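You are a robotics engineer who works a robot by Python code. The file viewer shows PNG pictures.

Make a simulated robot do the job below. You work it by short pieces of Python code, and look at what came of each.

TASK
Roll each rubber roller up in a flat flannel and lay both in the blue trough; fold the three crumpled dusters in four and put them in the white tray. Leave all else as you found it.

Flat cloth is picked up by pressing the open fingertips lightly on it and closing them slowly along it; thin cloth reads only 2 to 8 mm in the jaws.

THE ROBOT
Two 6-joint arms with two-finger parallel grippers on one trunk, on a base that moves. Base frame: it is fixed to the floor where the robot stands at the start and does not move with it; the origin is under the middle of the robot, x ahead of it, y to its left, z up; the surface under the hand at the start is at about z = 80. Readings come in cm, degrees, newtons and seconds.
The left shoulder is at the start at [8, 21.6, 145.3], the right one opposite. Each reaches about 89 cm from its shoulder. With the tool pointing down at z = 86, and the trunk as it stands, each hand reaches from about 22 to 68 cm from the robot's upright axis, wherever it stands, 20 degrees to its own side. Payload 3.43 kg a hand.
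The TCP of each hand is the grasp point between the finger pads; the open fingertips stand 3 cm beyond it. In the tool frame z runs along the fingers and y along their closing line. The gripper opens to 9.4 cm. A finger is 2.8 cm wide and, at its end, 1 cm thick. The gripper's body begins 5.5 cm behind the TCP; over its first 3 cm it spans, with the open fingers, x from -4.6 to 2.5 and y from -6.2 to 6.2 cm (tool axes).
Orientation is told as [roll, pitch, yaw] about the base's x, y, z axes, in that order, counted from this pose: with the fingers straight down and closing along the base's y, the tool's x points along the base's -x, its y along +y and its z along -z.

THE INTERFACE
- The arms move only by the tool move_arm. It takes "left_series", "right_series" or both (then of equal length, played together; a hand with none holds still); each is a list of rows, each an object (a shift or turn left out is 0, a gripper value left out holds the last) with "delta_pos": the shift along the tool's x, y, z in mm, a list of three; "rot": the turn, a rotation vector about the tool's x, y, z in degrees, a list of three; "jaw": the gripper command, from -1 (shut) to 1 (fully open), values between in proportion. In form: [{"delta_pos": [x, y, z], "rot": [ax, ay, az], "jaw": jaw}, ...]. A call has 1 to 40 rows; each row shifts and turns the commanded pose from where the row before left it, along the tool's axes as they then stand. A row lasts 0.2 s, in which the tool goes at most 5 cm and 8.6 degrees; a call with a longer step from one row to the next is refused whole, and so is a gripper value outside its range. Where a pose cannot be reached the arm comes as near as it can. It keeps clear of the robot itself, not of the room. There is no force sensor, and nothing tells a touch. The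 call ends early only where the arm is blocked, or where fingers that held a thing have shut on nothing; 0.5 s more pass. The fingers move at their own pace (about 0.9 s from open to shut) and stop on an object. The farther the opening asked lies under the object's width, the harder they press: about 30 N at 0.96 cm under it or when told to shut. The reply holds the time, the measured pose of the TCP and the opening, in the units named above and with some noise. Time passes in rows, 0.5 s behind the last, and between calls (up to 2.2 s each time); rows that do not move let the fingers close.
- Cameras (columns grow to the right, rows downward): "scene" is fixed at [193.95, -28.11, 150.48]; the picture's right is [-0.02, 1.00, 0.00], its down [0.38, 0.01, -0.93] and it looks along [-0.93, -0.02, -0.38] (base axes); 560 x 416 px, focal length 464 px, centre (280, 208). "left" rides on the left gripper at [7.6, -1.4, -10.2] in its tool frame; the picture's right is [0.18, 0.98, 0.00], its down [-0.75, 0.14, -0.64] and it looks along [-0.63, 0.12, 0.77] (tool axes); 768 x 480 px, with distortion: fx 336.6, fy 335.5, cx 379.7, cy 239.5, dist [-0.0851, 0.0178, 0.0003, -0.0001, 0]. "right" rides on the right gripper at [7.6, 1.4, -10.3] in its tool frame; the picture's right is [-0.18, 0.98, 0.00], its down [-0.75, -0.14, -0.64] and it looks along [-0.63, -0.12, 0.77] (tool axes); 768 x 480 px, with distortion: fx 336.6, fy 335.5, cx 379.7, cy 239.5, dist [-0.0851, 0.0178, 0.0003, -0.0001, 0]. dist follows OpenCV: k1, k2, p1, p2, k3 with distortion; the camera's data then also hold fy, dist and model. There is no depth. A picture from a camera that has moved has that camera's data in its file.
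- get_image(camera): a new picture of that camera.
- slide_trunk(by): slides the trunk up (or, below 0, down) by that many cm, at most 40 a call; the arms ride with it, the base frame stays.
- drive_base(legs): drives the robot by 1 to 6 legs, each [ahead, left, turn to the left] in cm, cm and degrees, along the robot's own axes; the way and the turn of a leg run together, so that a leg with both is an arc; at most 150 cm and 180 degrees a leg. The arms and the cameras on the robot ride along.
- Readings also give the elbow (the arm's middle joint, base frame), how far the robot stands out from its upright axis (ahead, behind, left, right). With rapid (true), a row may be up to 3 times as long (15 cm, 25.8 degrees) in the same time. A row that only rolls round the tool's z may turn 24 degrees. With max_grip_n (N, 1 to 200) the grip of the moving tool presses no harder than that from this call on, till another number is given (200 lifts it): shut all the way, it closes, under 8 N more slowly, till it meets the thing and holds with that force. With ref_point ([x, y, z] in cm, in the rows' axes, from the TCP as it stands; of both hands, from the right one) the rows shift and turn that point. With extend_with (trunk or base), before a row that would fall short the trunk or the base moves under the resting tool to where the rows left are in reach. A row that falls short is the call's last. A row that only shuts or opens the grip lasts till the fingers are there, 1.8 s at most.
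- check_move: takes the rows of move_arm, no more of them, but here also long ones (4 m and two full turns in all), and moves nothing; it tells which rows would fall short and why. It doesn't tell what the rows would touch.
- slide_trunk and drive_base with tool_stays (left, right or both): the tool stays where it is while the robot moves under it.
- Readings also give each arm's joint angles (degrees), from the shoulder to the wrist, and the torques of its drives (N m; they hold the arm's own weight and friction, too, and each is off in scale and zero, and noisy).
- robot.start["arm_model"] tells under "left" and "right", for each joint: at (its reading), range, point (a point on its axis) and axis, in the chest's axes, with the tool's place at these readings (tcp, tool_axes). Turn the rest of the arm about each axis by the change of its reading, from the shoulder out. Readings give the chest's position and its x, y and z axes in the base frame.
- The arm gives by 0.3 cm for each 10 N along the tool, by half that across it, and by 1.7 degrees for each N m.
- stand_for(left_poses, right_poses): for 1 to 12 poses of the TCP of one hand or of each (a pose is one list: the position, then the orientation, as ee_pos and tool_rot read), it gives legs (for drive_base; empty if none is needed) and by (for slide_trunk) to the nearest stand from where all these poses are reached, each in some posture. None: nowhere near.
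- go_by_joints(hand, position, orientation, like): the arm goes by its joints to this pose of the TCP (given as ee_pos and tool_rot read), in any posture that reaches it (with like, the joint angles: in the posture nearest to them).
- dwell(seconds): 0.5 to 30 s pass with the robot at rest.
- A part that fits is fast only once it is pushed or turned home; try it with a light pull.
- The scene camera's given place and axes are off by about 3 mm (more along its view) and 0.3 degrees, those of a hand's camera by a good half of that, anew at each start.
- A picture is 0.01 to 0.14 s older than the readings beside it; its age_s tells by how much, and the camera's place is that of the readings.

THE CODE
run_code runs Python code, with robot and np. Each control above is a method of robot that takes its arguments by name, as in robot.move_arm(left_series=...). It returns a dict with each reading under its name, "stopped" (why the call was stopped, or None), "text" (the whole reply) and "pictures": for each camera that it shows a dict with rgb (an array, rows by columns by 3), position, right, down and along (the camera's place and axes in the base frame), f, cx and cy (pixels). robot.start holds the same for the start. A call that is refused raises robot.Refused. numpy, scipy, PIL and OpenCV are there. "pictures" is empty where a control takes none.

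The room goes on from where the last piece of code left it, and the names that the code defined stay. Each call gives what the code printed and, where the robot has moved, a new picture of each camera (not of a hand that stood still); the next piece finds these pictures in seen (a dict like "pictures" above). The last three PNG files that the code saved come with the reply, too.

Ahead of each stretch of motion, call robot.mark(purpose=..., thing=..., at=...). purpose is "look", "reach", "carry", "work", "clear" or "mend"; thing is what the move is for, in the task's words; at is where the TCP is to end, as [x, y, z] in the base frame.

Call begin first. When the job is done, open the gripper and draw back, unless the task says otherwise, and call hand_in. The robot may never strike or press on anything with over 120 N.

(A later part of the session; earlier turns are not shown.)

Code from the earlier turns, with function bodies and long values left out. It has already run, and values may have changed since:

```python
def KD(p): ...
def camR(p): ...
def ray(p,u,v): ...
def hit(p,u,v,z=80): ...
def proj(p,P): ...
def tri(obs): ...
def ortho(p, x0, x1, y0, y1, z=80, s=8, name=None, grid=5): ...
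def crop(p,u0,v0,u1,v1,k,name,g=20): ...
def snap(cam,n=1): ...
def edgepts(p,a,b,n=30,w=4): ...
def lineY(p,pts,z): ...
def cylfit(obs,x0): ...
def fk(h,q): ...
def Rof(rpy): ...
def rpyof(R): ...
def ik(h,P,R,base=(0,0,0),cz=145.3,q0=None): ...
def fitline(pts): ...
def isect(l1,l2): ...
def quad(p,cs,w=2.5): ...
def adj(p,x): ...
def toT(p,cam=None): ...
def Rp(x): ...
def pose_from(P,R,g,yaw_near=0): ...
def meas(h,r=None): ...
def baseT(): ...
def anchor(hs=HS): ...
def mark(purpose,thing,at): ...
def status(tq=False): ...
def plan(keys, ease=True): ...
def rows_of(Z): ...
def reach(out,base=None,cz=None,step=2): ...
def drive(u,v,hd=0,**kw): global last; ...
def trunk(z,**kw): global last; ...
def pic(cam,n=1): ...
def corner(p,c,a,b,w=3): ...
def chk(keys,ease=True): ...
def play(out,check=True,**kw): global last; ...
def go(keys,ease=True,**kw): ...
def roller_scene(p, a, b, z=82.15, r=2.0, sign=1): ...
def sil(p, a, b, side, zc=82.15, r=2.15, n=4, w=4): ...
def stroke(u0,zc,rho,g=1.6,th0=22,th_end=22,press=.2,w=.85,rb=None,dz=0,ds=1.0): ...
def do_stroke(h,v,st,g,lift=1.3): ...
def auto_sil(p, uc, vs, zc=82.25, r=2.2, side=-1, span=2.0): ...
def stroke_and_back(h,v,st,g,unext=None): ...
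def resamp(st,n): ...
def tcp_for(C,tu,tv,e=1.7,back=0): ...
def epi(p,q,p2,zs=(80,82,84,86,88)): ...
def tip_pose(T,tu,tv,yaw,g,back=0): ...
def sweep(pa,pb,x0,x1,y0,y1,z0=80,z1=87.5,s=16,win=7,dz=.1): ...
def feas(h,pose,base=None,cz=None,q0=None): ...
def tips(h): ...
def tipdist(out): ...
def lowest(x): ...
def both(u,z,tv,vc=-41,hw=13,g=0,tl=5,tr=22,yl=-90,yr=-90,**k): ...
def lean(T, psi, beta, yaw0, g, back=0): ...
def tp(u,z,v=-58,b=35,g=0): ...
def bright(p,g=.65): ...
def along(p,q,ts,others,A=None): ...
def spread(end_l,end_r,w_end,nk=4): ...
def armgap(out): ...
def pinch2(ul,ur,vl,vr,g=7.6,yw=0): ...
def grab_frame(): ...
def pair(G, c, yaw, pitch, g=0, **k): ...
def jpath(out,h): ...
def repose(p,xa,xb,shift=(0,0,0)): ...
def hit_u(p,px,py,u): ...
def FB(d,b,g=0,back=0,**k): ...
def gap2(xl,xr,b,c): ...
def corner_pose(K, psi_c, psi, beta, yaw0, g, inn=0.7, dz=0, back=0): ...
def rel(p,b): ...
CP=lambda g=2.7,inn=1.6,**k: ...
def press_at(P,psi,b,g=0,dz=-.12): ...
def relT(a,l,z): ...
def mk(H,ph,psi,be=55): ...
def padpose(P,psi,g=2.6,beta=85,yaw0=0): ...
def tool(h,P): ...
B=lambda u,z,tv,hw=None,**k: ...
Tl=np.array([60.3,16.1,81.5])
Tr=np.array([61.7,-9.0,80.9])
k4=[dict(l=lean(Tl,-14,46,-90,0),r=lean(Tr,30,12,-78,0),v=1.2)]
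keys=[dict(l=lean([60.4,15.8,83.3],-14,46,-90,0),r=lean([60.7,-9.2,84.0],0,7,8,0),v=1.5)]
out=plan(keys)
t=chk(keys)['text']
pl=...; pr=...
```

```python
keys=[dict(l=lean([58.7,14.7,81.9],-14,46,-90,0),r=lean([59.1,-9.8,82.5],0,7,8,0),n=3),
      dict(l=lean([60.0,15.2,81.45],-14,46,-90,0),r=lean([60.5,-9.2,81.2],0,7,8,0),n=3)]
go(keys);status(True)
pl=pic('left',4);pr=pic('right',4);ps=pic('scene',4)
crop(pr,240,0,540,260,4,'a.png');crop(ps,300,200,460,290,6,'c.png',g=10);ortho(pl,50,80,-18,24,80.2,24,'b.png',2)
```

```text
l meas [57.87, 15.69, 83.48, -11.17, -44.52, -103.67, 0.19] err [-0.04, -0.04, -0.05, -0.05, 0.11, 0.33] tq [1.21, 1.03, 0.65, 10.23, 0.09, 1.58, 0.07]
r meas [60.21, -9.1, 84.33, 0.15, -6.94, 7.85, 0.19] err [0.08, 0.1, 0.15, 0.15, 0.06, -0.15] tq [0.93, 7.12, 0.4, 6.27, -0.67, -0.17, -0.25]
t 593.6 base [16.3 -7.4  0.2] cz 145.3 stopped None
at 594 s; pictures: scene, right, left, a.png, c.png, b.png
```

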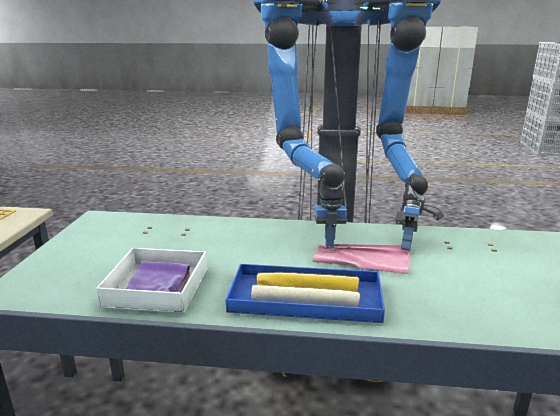

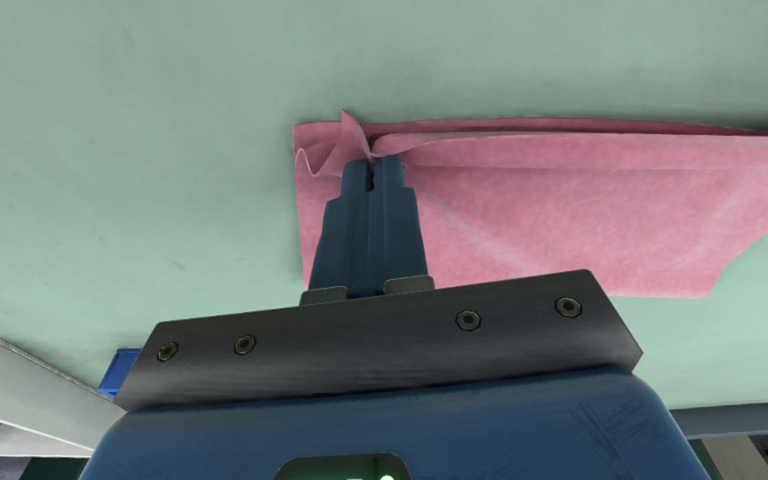

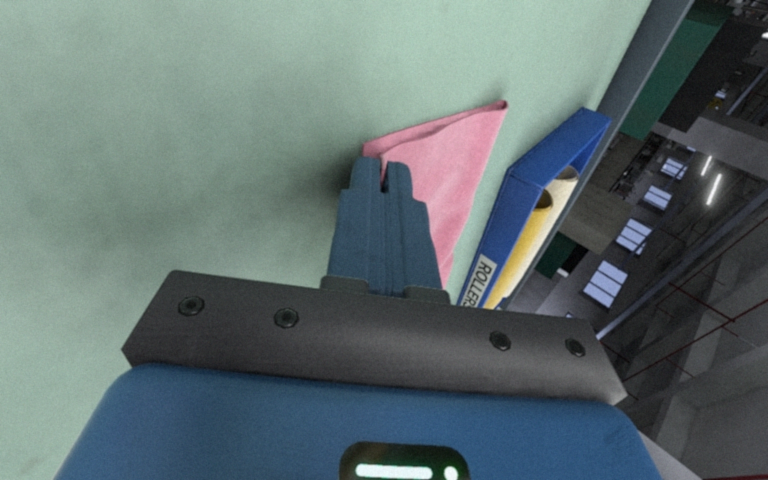

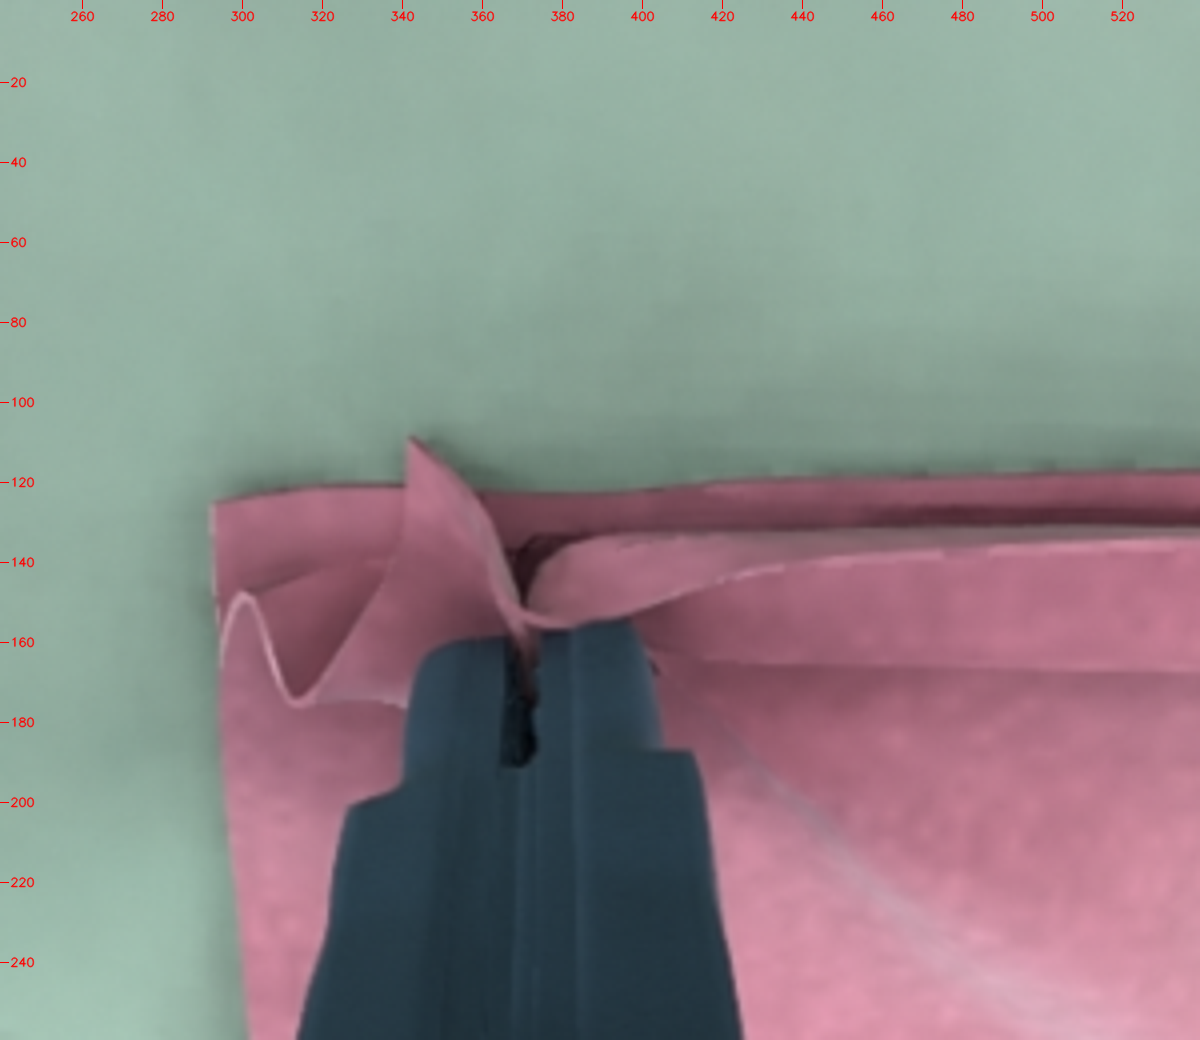

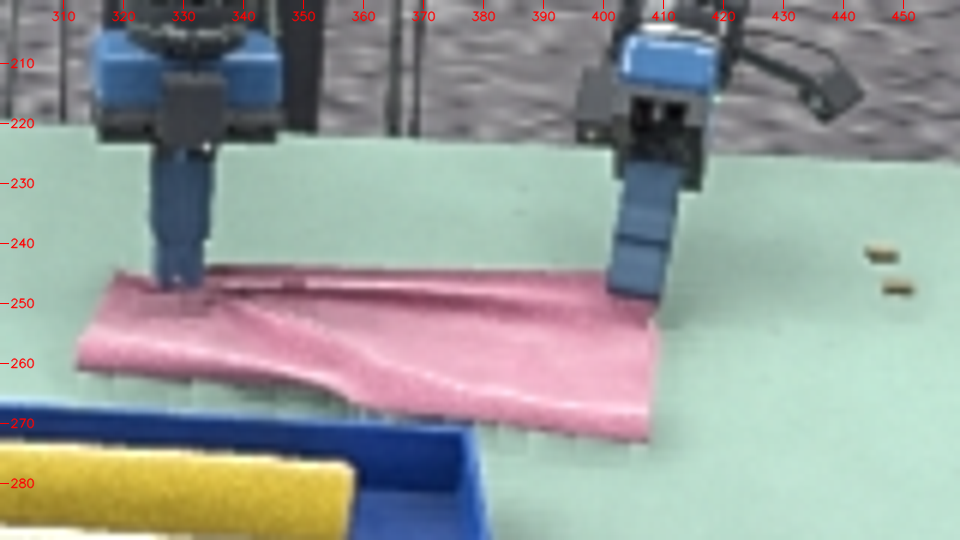

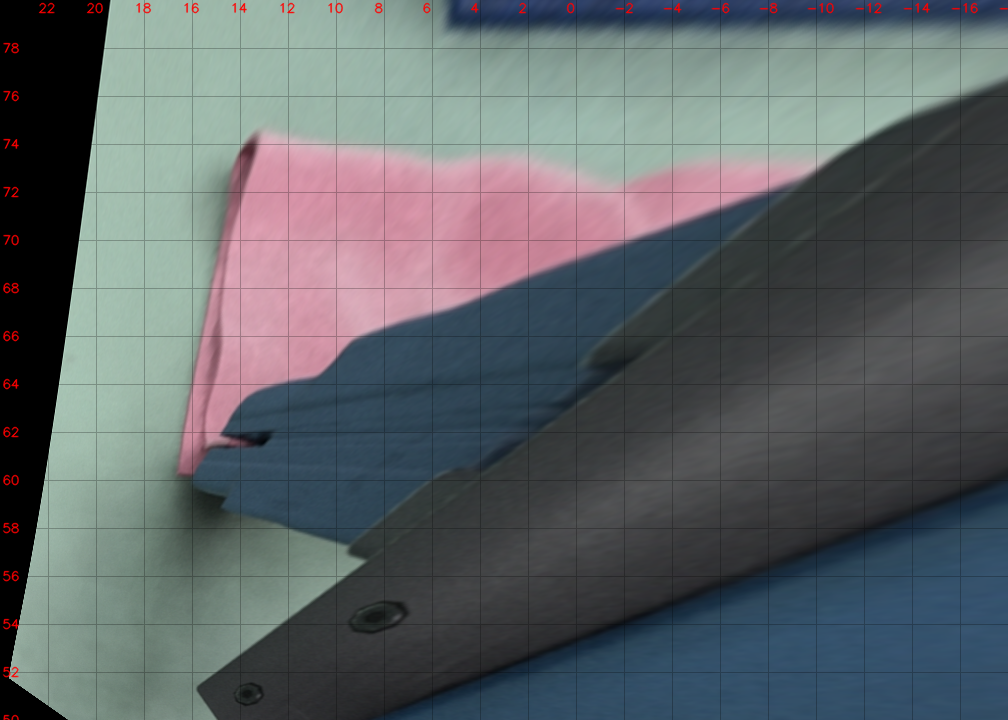

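```python
Tl=np.array([60.0,15.2,81.45])
Lk=lambda d,b,g:lean(Tl+d,-14,b,-90,g)
Rk=lambda T,g,y=8:lean(T,0,7,y,g)
keys=[dict(l=Lk([-.2,0,.15],46,1.7),r=Rk([60.2,-9.5,81.45],1.7),n=2),
      dict(l=Lk([-.5,0,.3],46,1.8),r=Rk([59.7,-10.2,81.6],3.4),n=3),
      dict(l=Lk([-3.4,0,1],46,1.8),r=Rk([59.5,-10.3,83.5],3.4),n=3),
      dict(l=Lk([-4.5,0,5],42,2.5),r=Rk([59.5,-10,88],3.4),n=2),
      dict(l=lean([57,14,93],-12,32,-70,4),r=Rk([61,-8,94],4,25),n=3)]
mark('clear','pink duster',keys[-1]['r'][:3])
print(armgap(plan(keys)));go(keys);status(True)
pl=pic('left',4);pr=pic('right',4);ps=pic('scene',4)
ortho(pr,50,80,-18,24,80.4,24,'a.png',2);crop(ps,300,200,460,290,6,'c.png',g=10);ortho(pl,50,80,-18,24,80.4,24,'b.png',2)
```

```text
[14.8, 15.1, 15.6, 15.9, 16.2, 15.9, 14.5, 12.8]
l meas [55.42, 14.37, 95.57, -6.61, -31.34, -81.61, 4.08] err [-0.03, 0.03, 0.03, 0.04, -0.04, 0.39] tq [-0.22, 0.61, 0.6, 10.3, 0.24, 1.03, 0.01]
r meas [60.65, -8.01, 96.96, -0.22, -7.15, 24.72, 3.89] err [0.01, -0.01, -0.02, -0.22, -0.15, -0.28] tq [-0.3, 10.68, 0.27, 7.48, -0.07, 0.14, -0.11]
t 597.1 base [16.3 -7.4  0.2] cz 145.3 stopped None
at 597 s; pictures: scene, right, left, a.png, c.png, b.png
```

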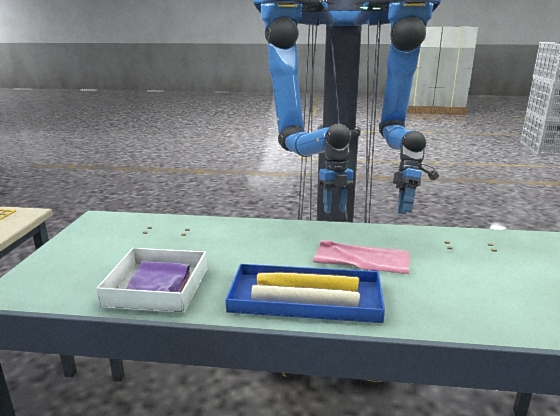

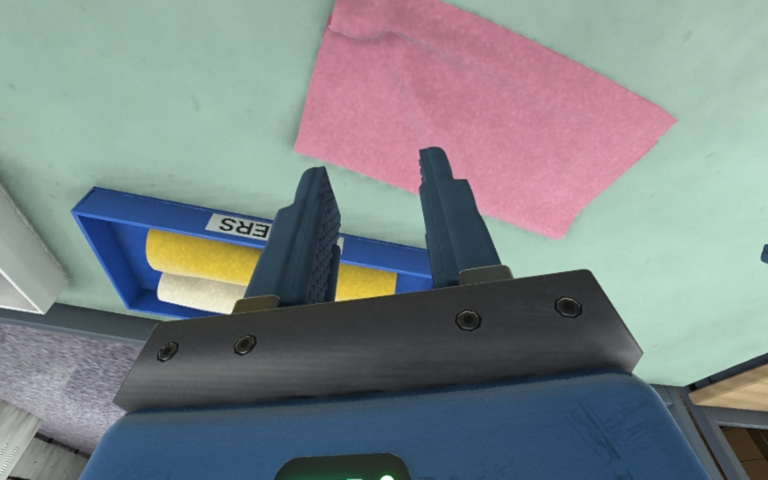

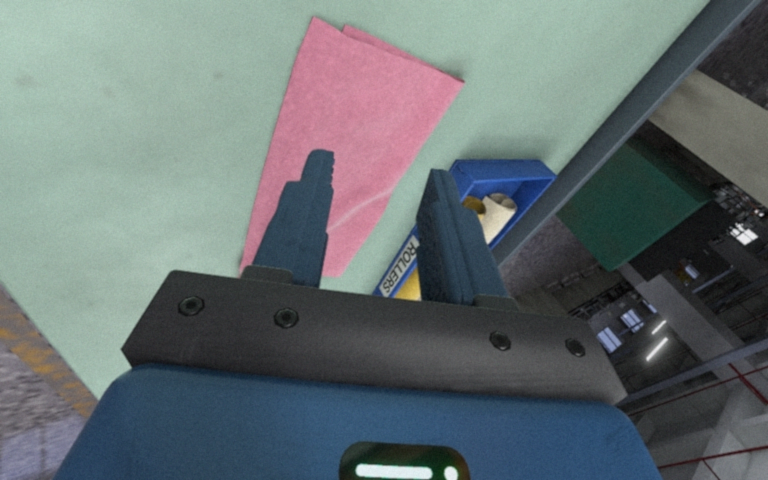

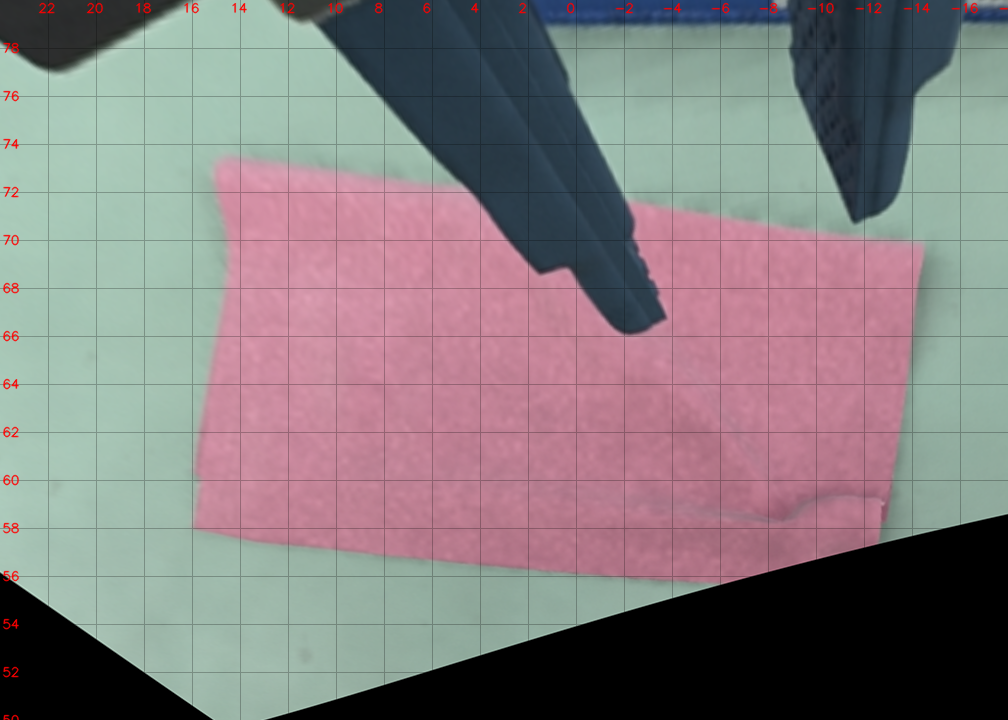

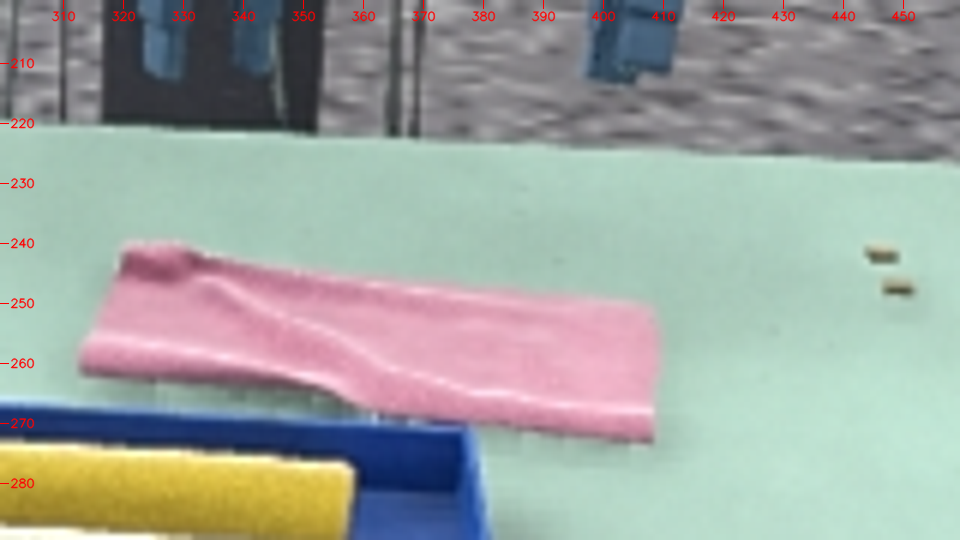

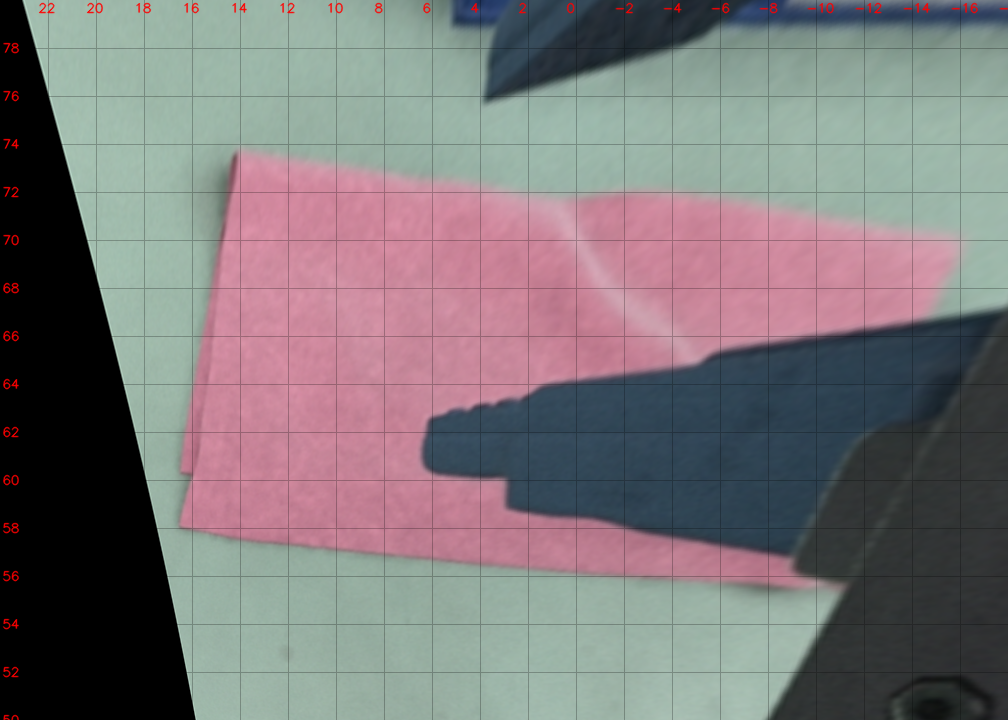

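```python
for q in[(313,16),(463,81),(343,27)]:print(hit(pl,*q,80.3).round(2))
for q in[(676,121),(295,150),(560,237),(330,28)]:print(hit(pr,*q,80.5).round(2),hit(pr,*q,81.2).round(2))
yw=-7.5;ul,ur,vl,vr=60.9,69.2,1.5,0.4
for bv in(-7.4,-9.5,-11.5):
    for z,cz in((80.17,132.3),(98,145.3)):
        print(bv,z,gap2(np.array(tip_pose([ul,vl,z],0,-16,yw,7.6)),np.array(tip_pose([ur,vr,z],0,10,180+yw,7.6)),[16.3,bv,0],cz))
```

```text
[58.11 16.49 80.3 ]
[73.55 14.18 80.3 ]
[60.32 16.25 80.3 ]
[58.05 15.79 80.5 ] [57.88 15.09 81.2 ]
[ 69.58 -14.32  80.5 ] [ 69.1 -14.2  81.2]
[72.88 14.79 80.5 ] [72.31 14.12 81.2 ]
[ 59.1 -12.7  80.5] [ 58.91 -12.63  81.2 ]
-7.4 80.17 (2.7, 'seg3.1', 'seg2.3', [True, True])
-7.4 98 (2.4, 'seg3.3', 'seg2.3', [True, True])
-9.5 80.17 (3.2, 'seg2.9', 'seg2.3', [True, True])
-9.5 98 (2.9, 'seg3.3', 'seg2.3', [True, True])
-11.5 80.17 (3.6, 'seg2.9', 'seg2.3', [True, True])
-11.5 98 (3.4, 'seg3.2', 'seg2.3', [True, True])
at 597 s; pictures: none, as the robot has not moved
```

```python
hl=tip_pose([60.7,vl,98],0,-17,yw,7.6);hr=tip_pose([69.5,vr,98],0,9,180+yw,7.6)
keys=[dict(l=tip_pose([58.5,8,96],-3,-24,-40,6),r=tip_pose([67,-5,97],0,3,110,6),v=2),dict(l=hl,r=hr,v=2)]
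out=plan(keys);print(len(out['left']),armgap(out));t=chk(keys)['text'];print(t)
if 'every row' in t and min(armgap(out))>2:
    mark('reach','middle of the pink duster for the second fold',tip_pose([ul,vl,80.2],0,-16,yw,7.6)[:3])
    go(keys);status(True)
    pl=pic('left',4);pr=pic('right',4)
    ortho(pr,50,80,-18,24,80.4,24,'a.png',2);ortho(pl,50,80,-18,24,80.4,24,'b.png',2)
```

```text
22 [12.7, 12.0, 11.1, 10.1, 9.2, 8.4, 7.6, 6.4, 5.1, 4.3, 3.2, 2.6]
every row is in reach
l meas [59.9, 1.58, 100.83, 0.08, -17.16, -7.54, 7.67] err [0.08, 0.08, -0.04, 0.08, -0.16, -0.04] tq [-0.06, 3.98, 0.22, 10.32, -0.02, 0.62, 0.05]
r meas [69.98, 0.35, 100.89, -0.0, 9.08, 172.49, 7.7] err [0.01, -0.05, -0.07, -0.0, 0.08, -0.01] tq [-0.42, 19.79, 0.31, 7.53, 0.03, -0.11, -0.14]
t 601.9 base [16.3 -7.4  0.2] cz 145.3 stopped None
at 602 s; pictures: scene, right, left, a.png, b.png
```

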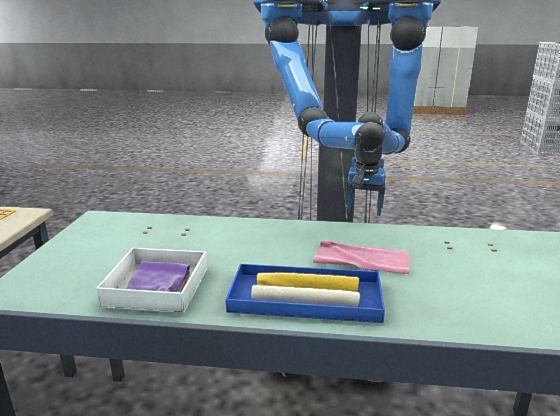

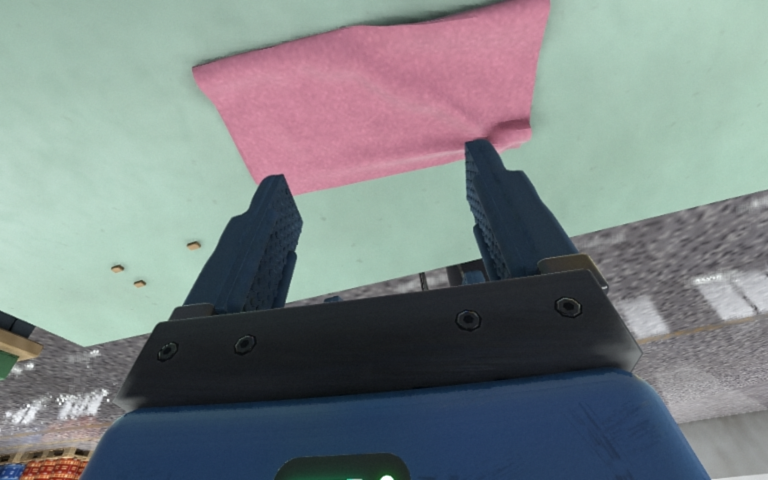

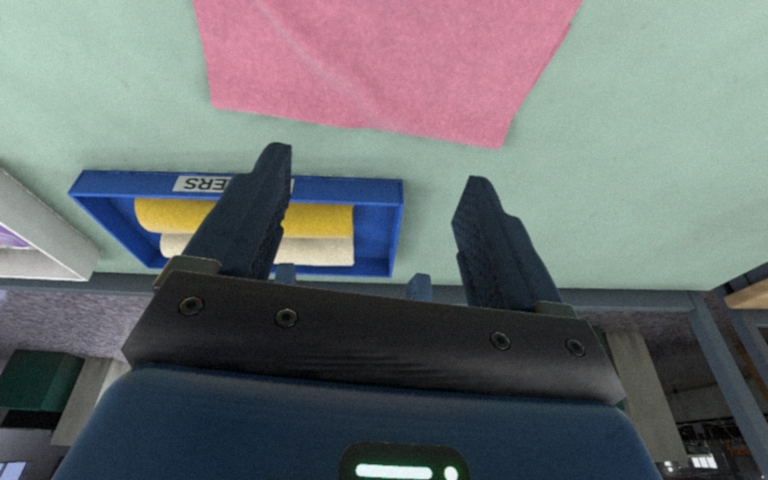

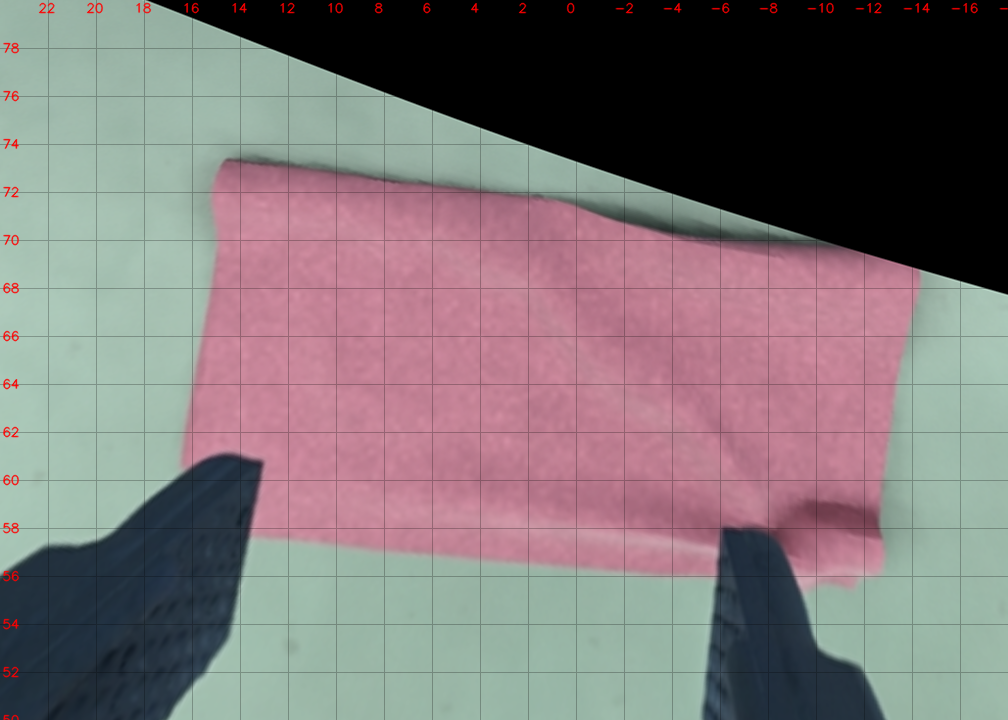

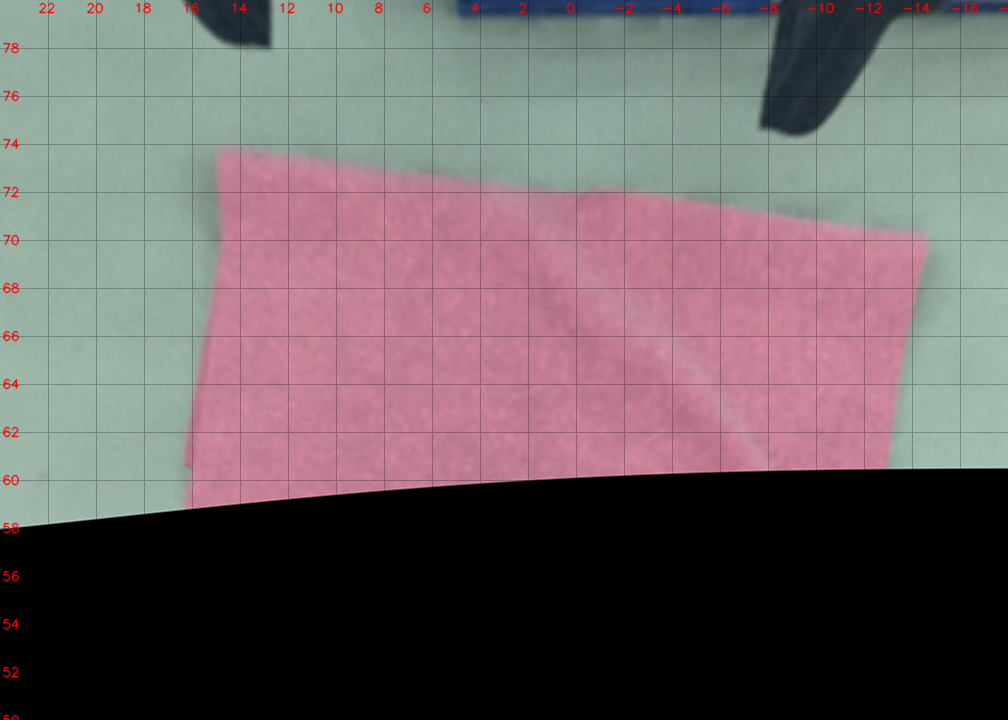

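```python
trunk(132.3);status()
ul,ur,vl,vr=60.9,69.0,1.65,0.52
L,R_=pinch2(ul,ur,vl,vr,yw=yw)
mark('work','pink duster: second fold',R_(80.13,0,-1.15)[:3])
go([dict(l=L(80.3,0,-1.15),r=R_(80.13,0,-1.15),n=7)],ease=False);status(True)
ps=pic('scene',4);crop(ps,300,200,460,290,6,'c.png',g=10)
```

```text
l meas [59.89, 1.56, 87.89, 0.03, -17.26, -7.64, 7.67] err [0.0, 0.0, 0.0, 0.0, 0.0, 0.0]
r meas [69.98, 0.37, 87.96, -0.0, 8.98, 172.39, 7.7] err [0.0, 0.0, 0.0, 0.0, 0.0, 0.0]
t 604.0 base [16.3 -7.4  0.2] cz 132.3 stopped None
[2.7, 2.5, 2.6, 2.6]
l meas [60.06, 1.61, 83.58, -0.84, -16.12, -7.13, 7.64] err [-0.02, -0.04, 0.53, -0.84, -0.12, 0.37] tq [-0.95, 0.84, 0.53, 5.3, 0.15, -0.29, -0.07]
r meas [69.51, 0.55, 83.38, 0.36, 9.64, 172.58, 7.4] err [-0.01, 0.03, 0.4, 0.36, -0.36, 0.08] tq [-0.8, 14.61, 0.23, 5.14, -0.14, -0.31, -0.12]
t 605.6 base [16.1 -7.4  0.2] cz 132.3 stopped None
l meas [58.9, 1.52, 83.53, -0.17, -15.81, -7.34, 0.81] err [-0.02, -0.13, 0.35, -0.17, 0.19, 0.16] tq [-1.1, 1.58, 0.78, 6.97, -0.1, 0.05, 0.08]
r meas [68.4, 0.5, 83.35, -0.05, 9.49, 172.51, 0.54] err [0.03, -0.02, 0.27, -0.05, -0.51, 0.01] tq [-1.36, 14.73, 0.27, 5.57, 0.14, -0.06, -0.12]
t 608.0 base [16.2 -7.4  0.2] cz 132.3 stopped None
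at 608 s; pictures: scene, right, left, c.png
```

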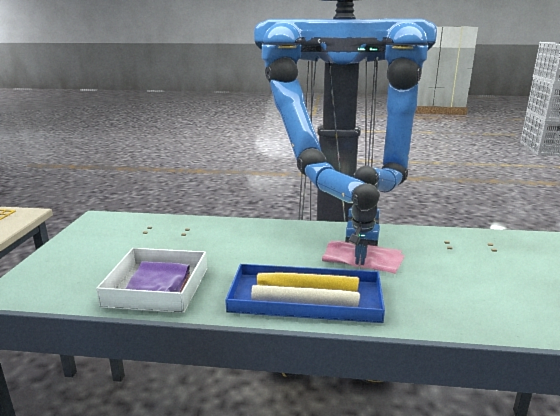

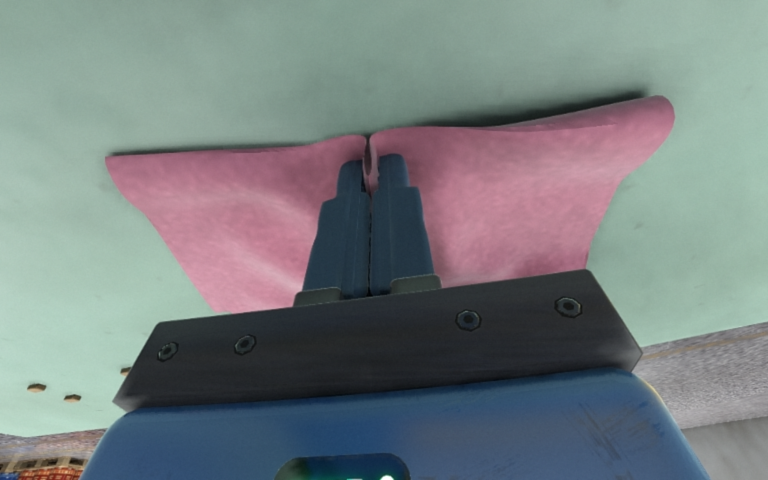

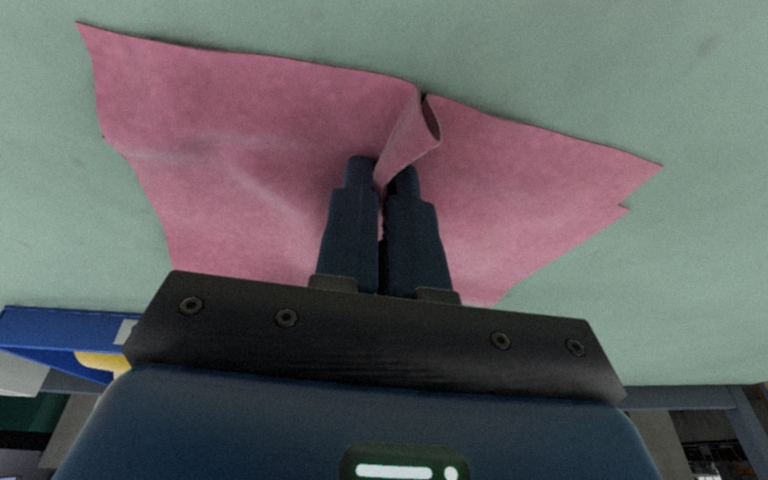

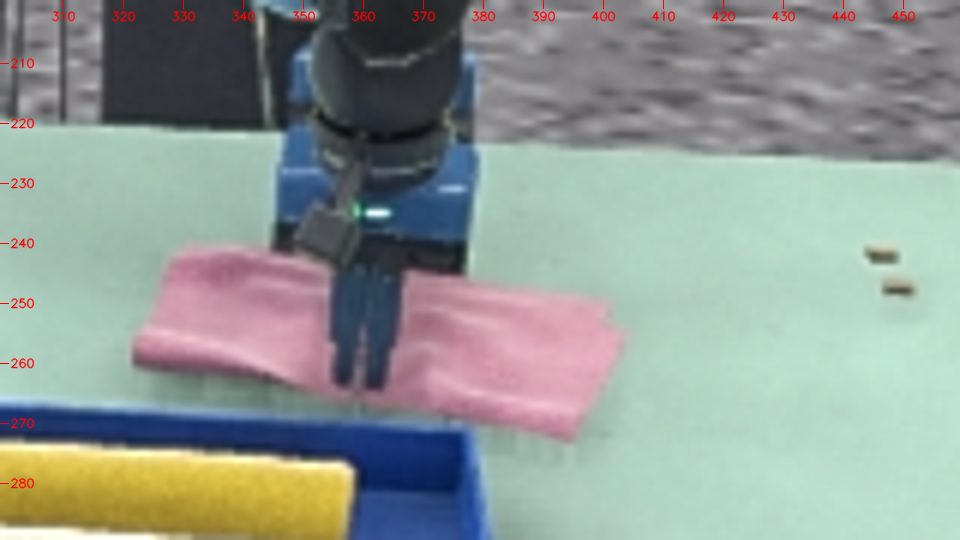

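```python
pl=pic('left',4);pr=pic('right',4)
for q in[(76,21),(102,137),(662,166),(629,209),(420,88)]:print(q,hit(pl,*q,80.25).round(2))
for q in[(106,158),(660,100),(370,133)]:print(q,hit(pr,*q,80.6).round(2))
ortho(pl,50,80,-18,24,80.3,24,'b.png',2)
```

```text
(76, 21) [53.46 -8.5  80.25]
(102, 137) [ 58.16 -10.54  80.25]
(662, 166) [58.05 14.14 80.25]
(629, 209) [61.11 14.63 80.25]
(420, 88) [55.35  2.63 80.25]
(106, 158) [73.44 10.32 80.6 ]
(660, 100) [ 68.44 -11.39  80.6 ]
(370, 133) [70.64 -0.16 80.6 ]
at 608 s; pictures: b.png
```

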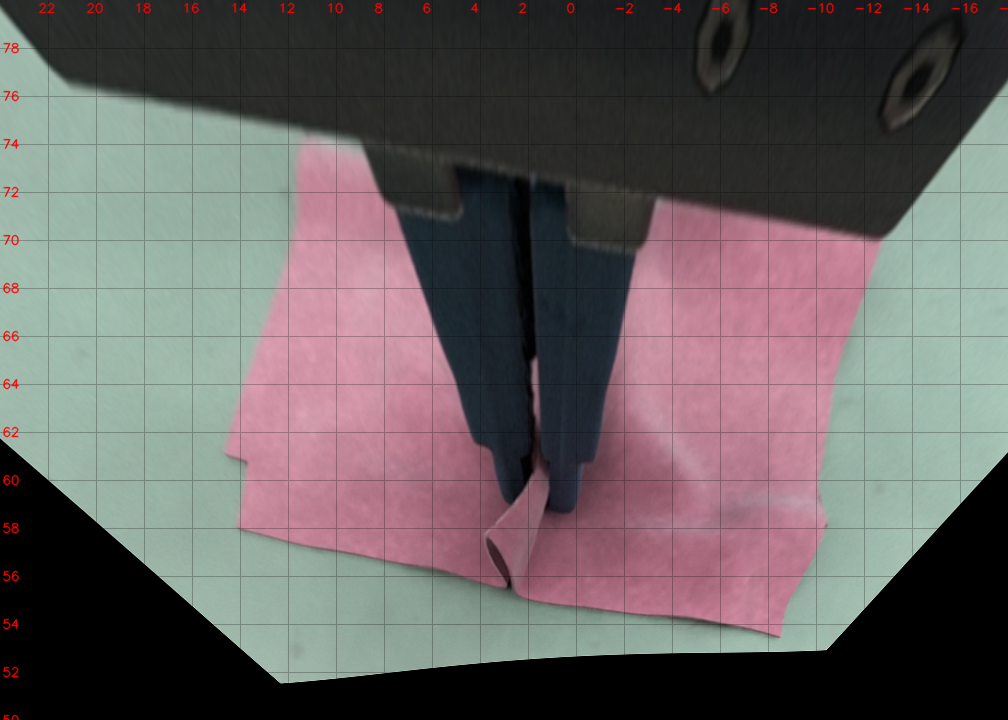

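```python
keys=[dict(l=tip_pose([59.5,7,84.5],-2,-12,-40,4.5),r=tip_pose([64,-5,84.5],0,0,135,4.5),v=2),
      dict(l=tip_pose([59.7,14.2,84.5],0,-6,-97,2.8),r=tip_pose([56.8,-10,84.5],0,-6,83,2.8),v=2.2)]
mark('mend','pink duster: re-lay the upper layer evenly',keys[-1]['l'][:3])
go([dict(l=L(80.3,7.6,0),r=R_(80.13,7.6,0),n=7)],ease=False)
k0=[dict(l=L(83,7.6,0),r=R_(83,7.6,0),n=2)]
out=plan(k0+keys);print(armgap(out));t=chk(k0+keys)['text'];print(t)
if 'every row' in t and min(armgap(out))>2:
    go(k0+keys);status(True)
    pl=pic('left',4);pr=pic('right',4);ps=pic('scene',4)
    ortho(pr,50,80,-18,24,80.3,24,'a.png',2);ortho(pl,50,80,-18,24,80.3,24,'b.png',2);crop(ps,300,200,460,290,6,'c.png',g=10)
```

```text
[2.5, 2.4, 2.9, 2.3, 3.0, 4.6, 7.1, 10.3, 13.3, 15.1]
every row is in reach
l meas [59.36, 14.21, 87.36, -0.09, -5.73, -96.93, 2.7] err [-0.02, 0.01, -0.12, -0.09, 0.27, 0.07] tq [-0.4, 4.22, 0.47, 9.75, 0.06, 0.36, 0.14]
r meas [56.52, -10.07, 87.47, -0.17, -6.23, 82.87, 2.86] err [0.03, -0.07, -0.01, -0.17, -0.23, -0.13] tq [-0.41, 9.14, 0.32, 7.04, -0.05, 0.0, -0.2]
t 613.9 base [16.3 -7.4  0.2] cz 132.3 stopped None
at 614 s; pictures: scene, right, left, a.png, b.png, c.png
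```

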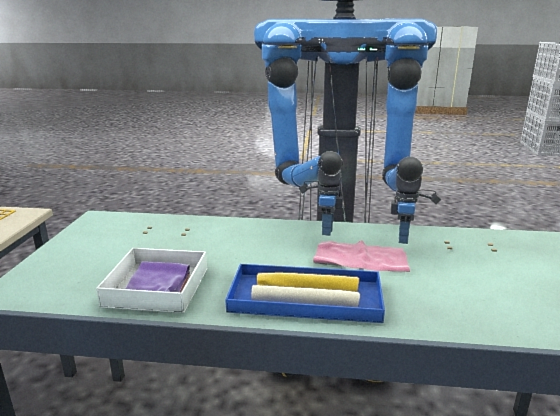

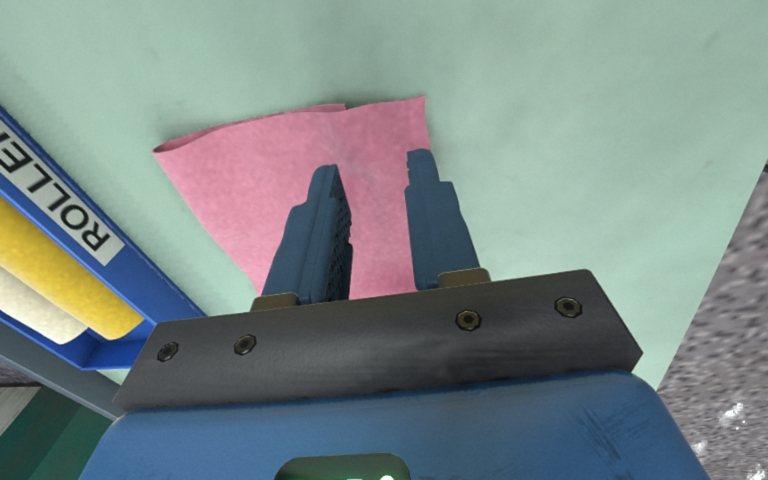

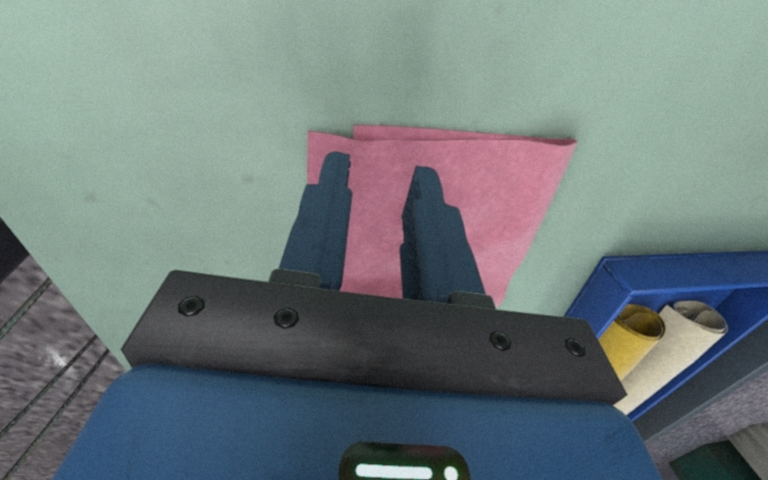

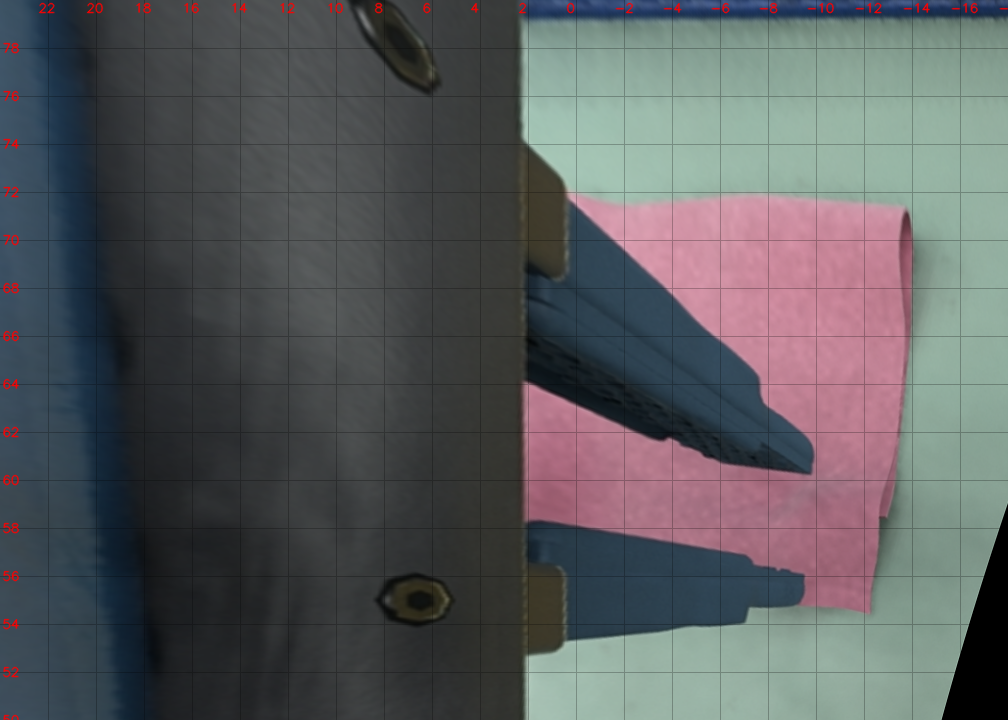

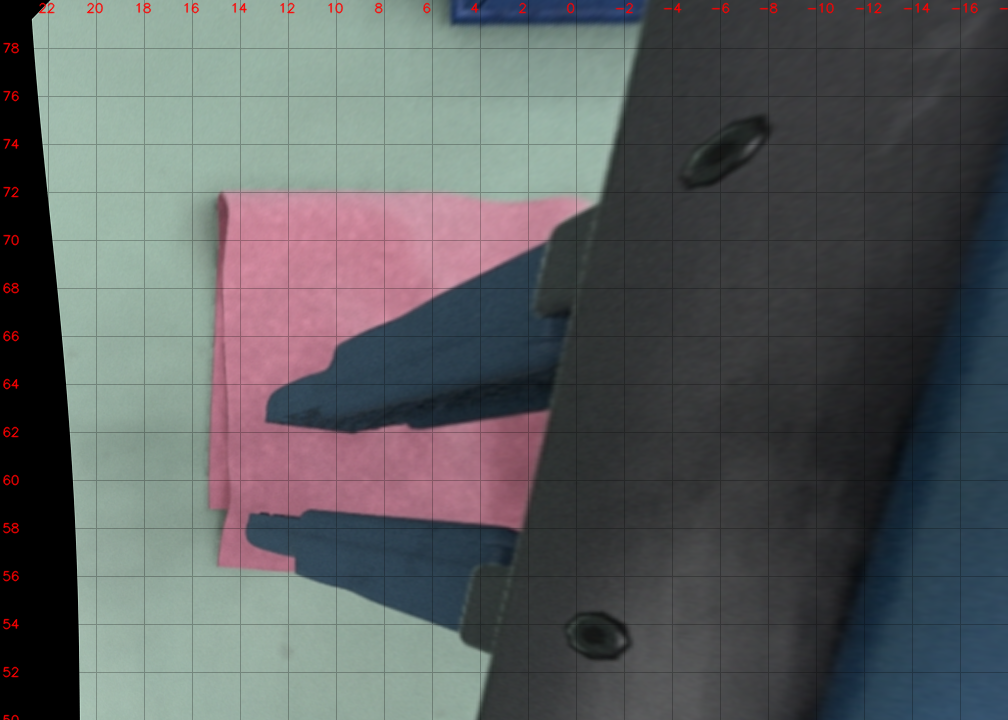

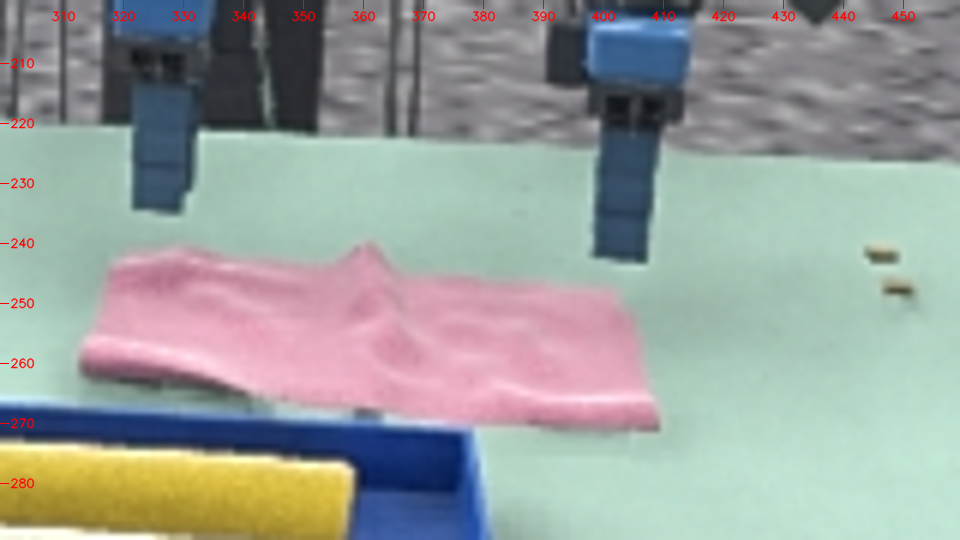

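```python
PL=lambda u,v,z,g,b=3:lean([u,v,z],-4,b,-90,g);PR=lambda u,v,z,g,b=3:lean([u,v,z],-6,b,90,g)
mark('mend','pink duster: pinch the upper corners',PL(60.2,13.5,80,0)[:3])
go([dict(l=PL(58.6,13.6,81.5,3.3),r=PR(56.8,-11.3,81.5,3.3),v=1.6),dict(l=PL(58.6,13.6,79.98,3.3),r=PR(56.8,-11.3,79.95,3.3),n=3)]);status(True)
go([dict(l=PL(60.15,13.5,80.03,0),r=PR(58.35,-11.45,79.98,0),n=6)],ease=False);status(True)
pl=pic('left',4);pr=pic('right',4)
crop(pl,270,60,500,230,4,'a.png');crop(pr,260,60,490,230,4,'b.png')
```

```text
l meas [58.4, 13.63, 83.29, -0.1, -3.1, -93.7, 3.29] err [-0.05, 0.02, 0.31, 0.11, -0.11, 0.3] tq [-1.59, 2.04, 0.58, 6.12, 0.13, 0.22, 0.15]
r meas [56.66, -11.33, 83.24, -0.4, -2.87, 84.0, 3.24] err [0.01, -0.05, 0.29, -0.09, 0.11, 0.0] tq [-0.27, 6.15, 0.3, 5.19, 0.18, -0.01, -0.18]
t 615.4 base [16.1 -7.4  0.2] cz 132.3 stopped None
l meas [59.95, 13.51, 83.28, -0.19, -2.89, -93.7, 0.0] err [-0.04, 0.0, 0.25, 0.02, 0.1, 0.3] tq [-0.81, 2.94, 0.72, 7.06, 0.03, 0.48, 0.04]
r meas [58.19, -11.49, 83.21, -0.31, -2.98, 84.0, 0.3] err [-0.01, -0.05, 0.23, 0.0, 0.0, 0.0] tq [-0.68, 6.83, 0.34, 6.35, -0.11, 0.05, -0.13]
t 617.3 base [16.1 -7.4  0.2] cz 132.3 stopped None
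at 617 s; pictures: scene, right, left, a.png, b.png
```

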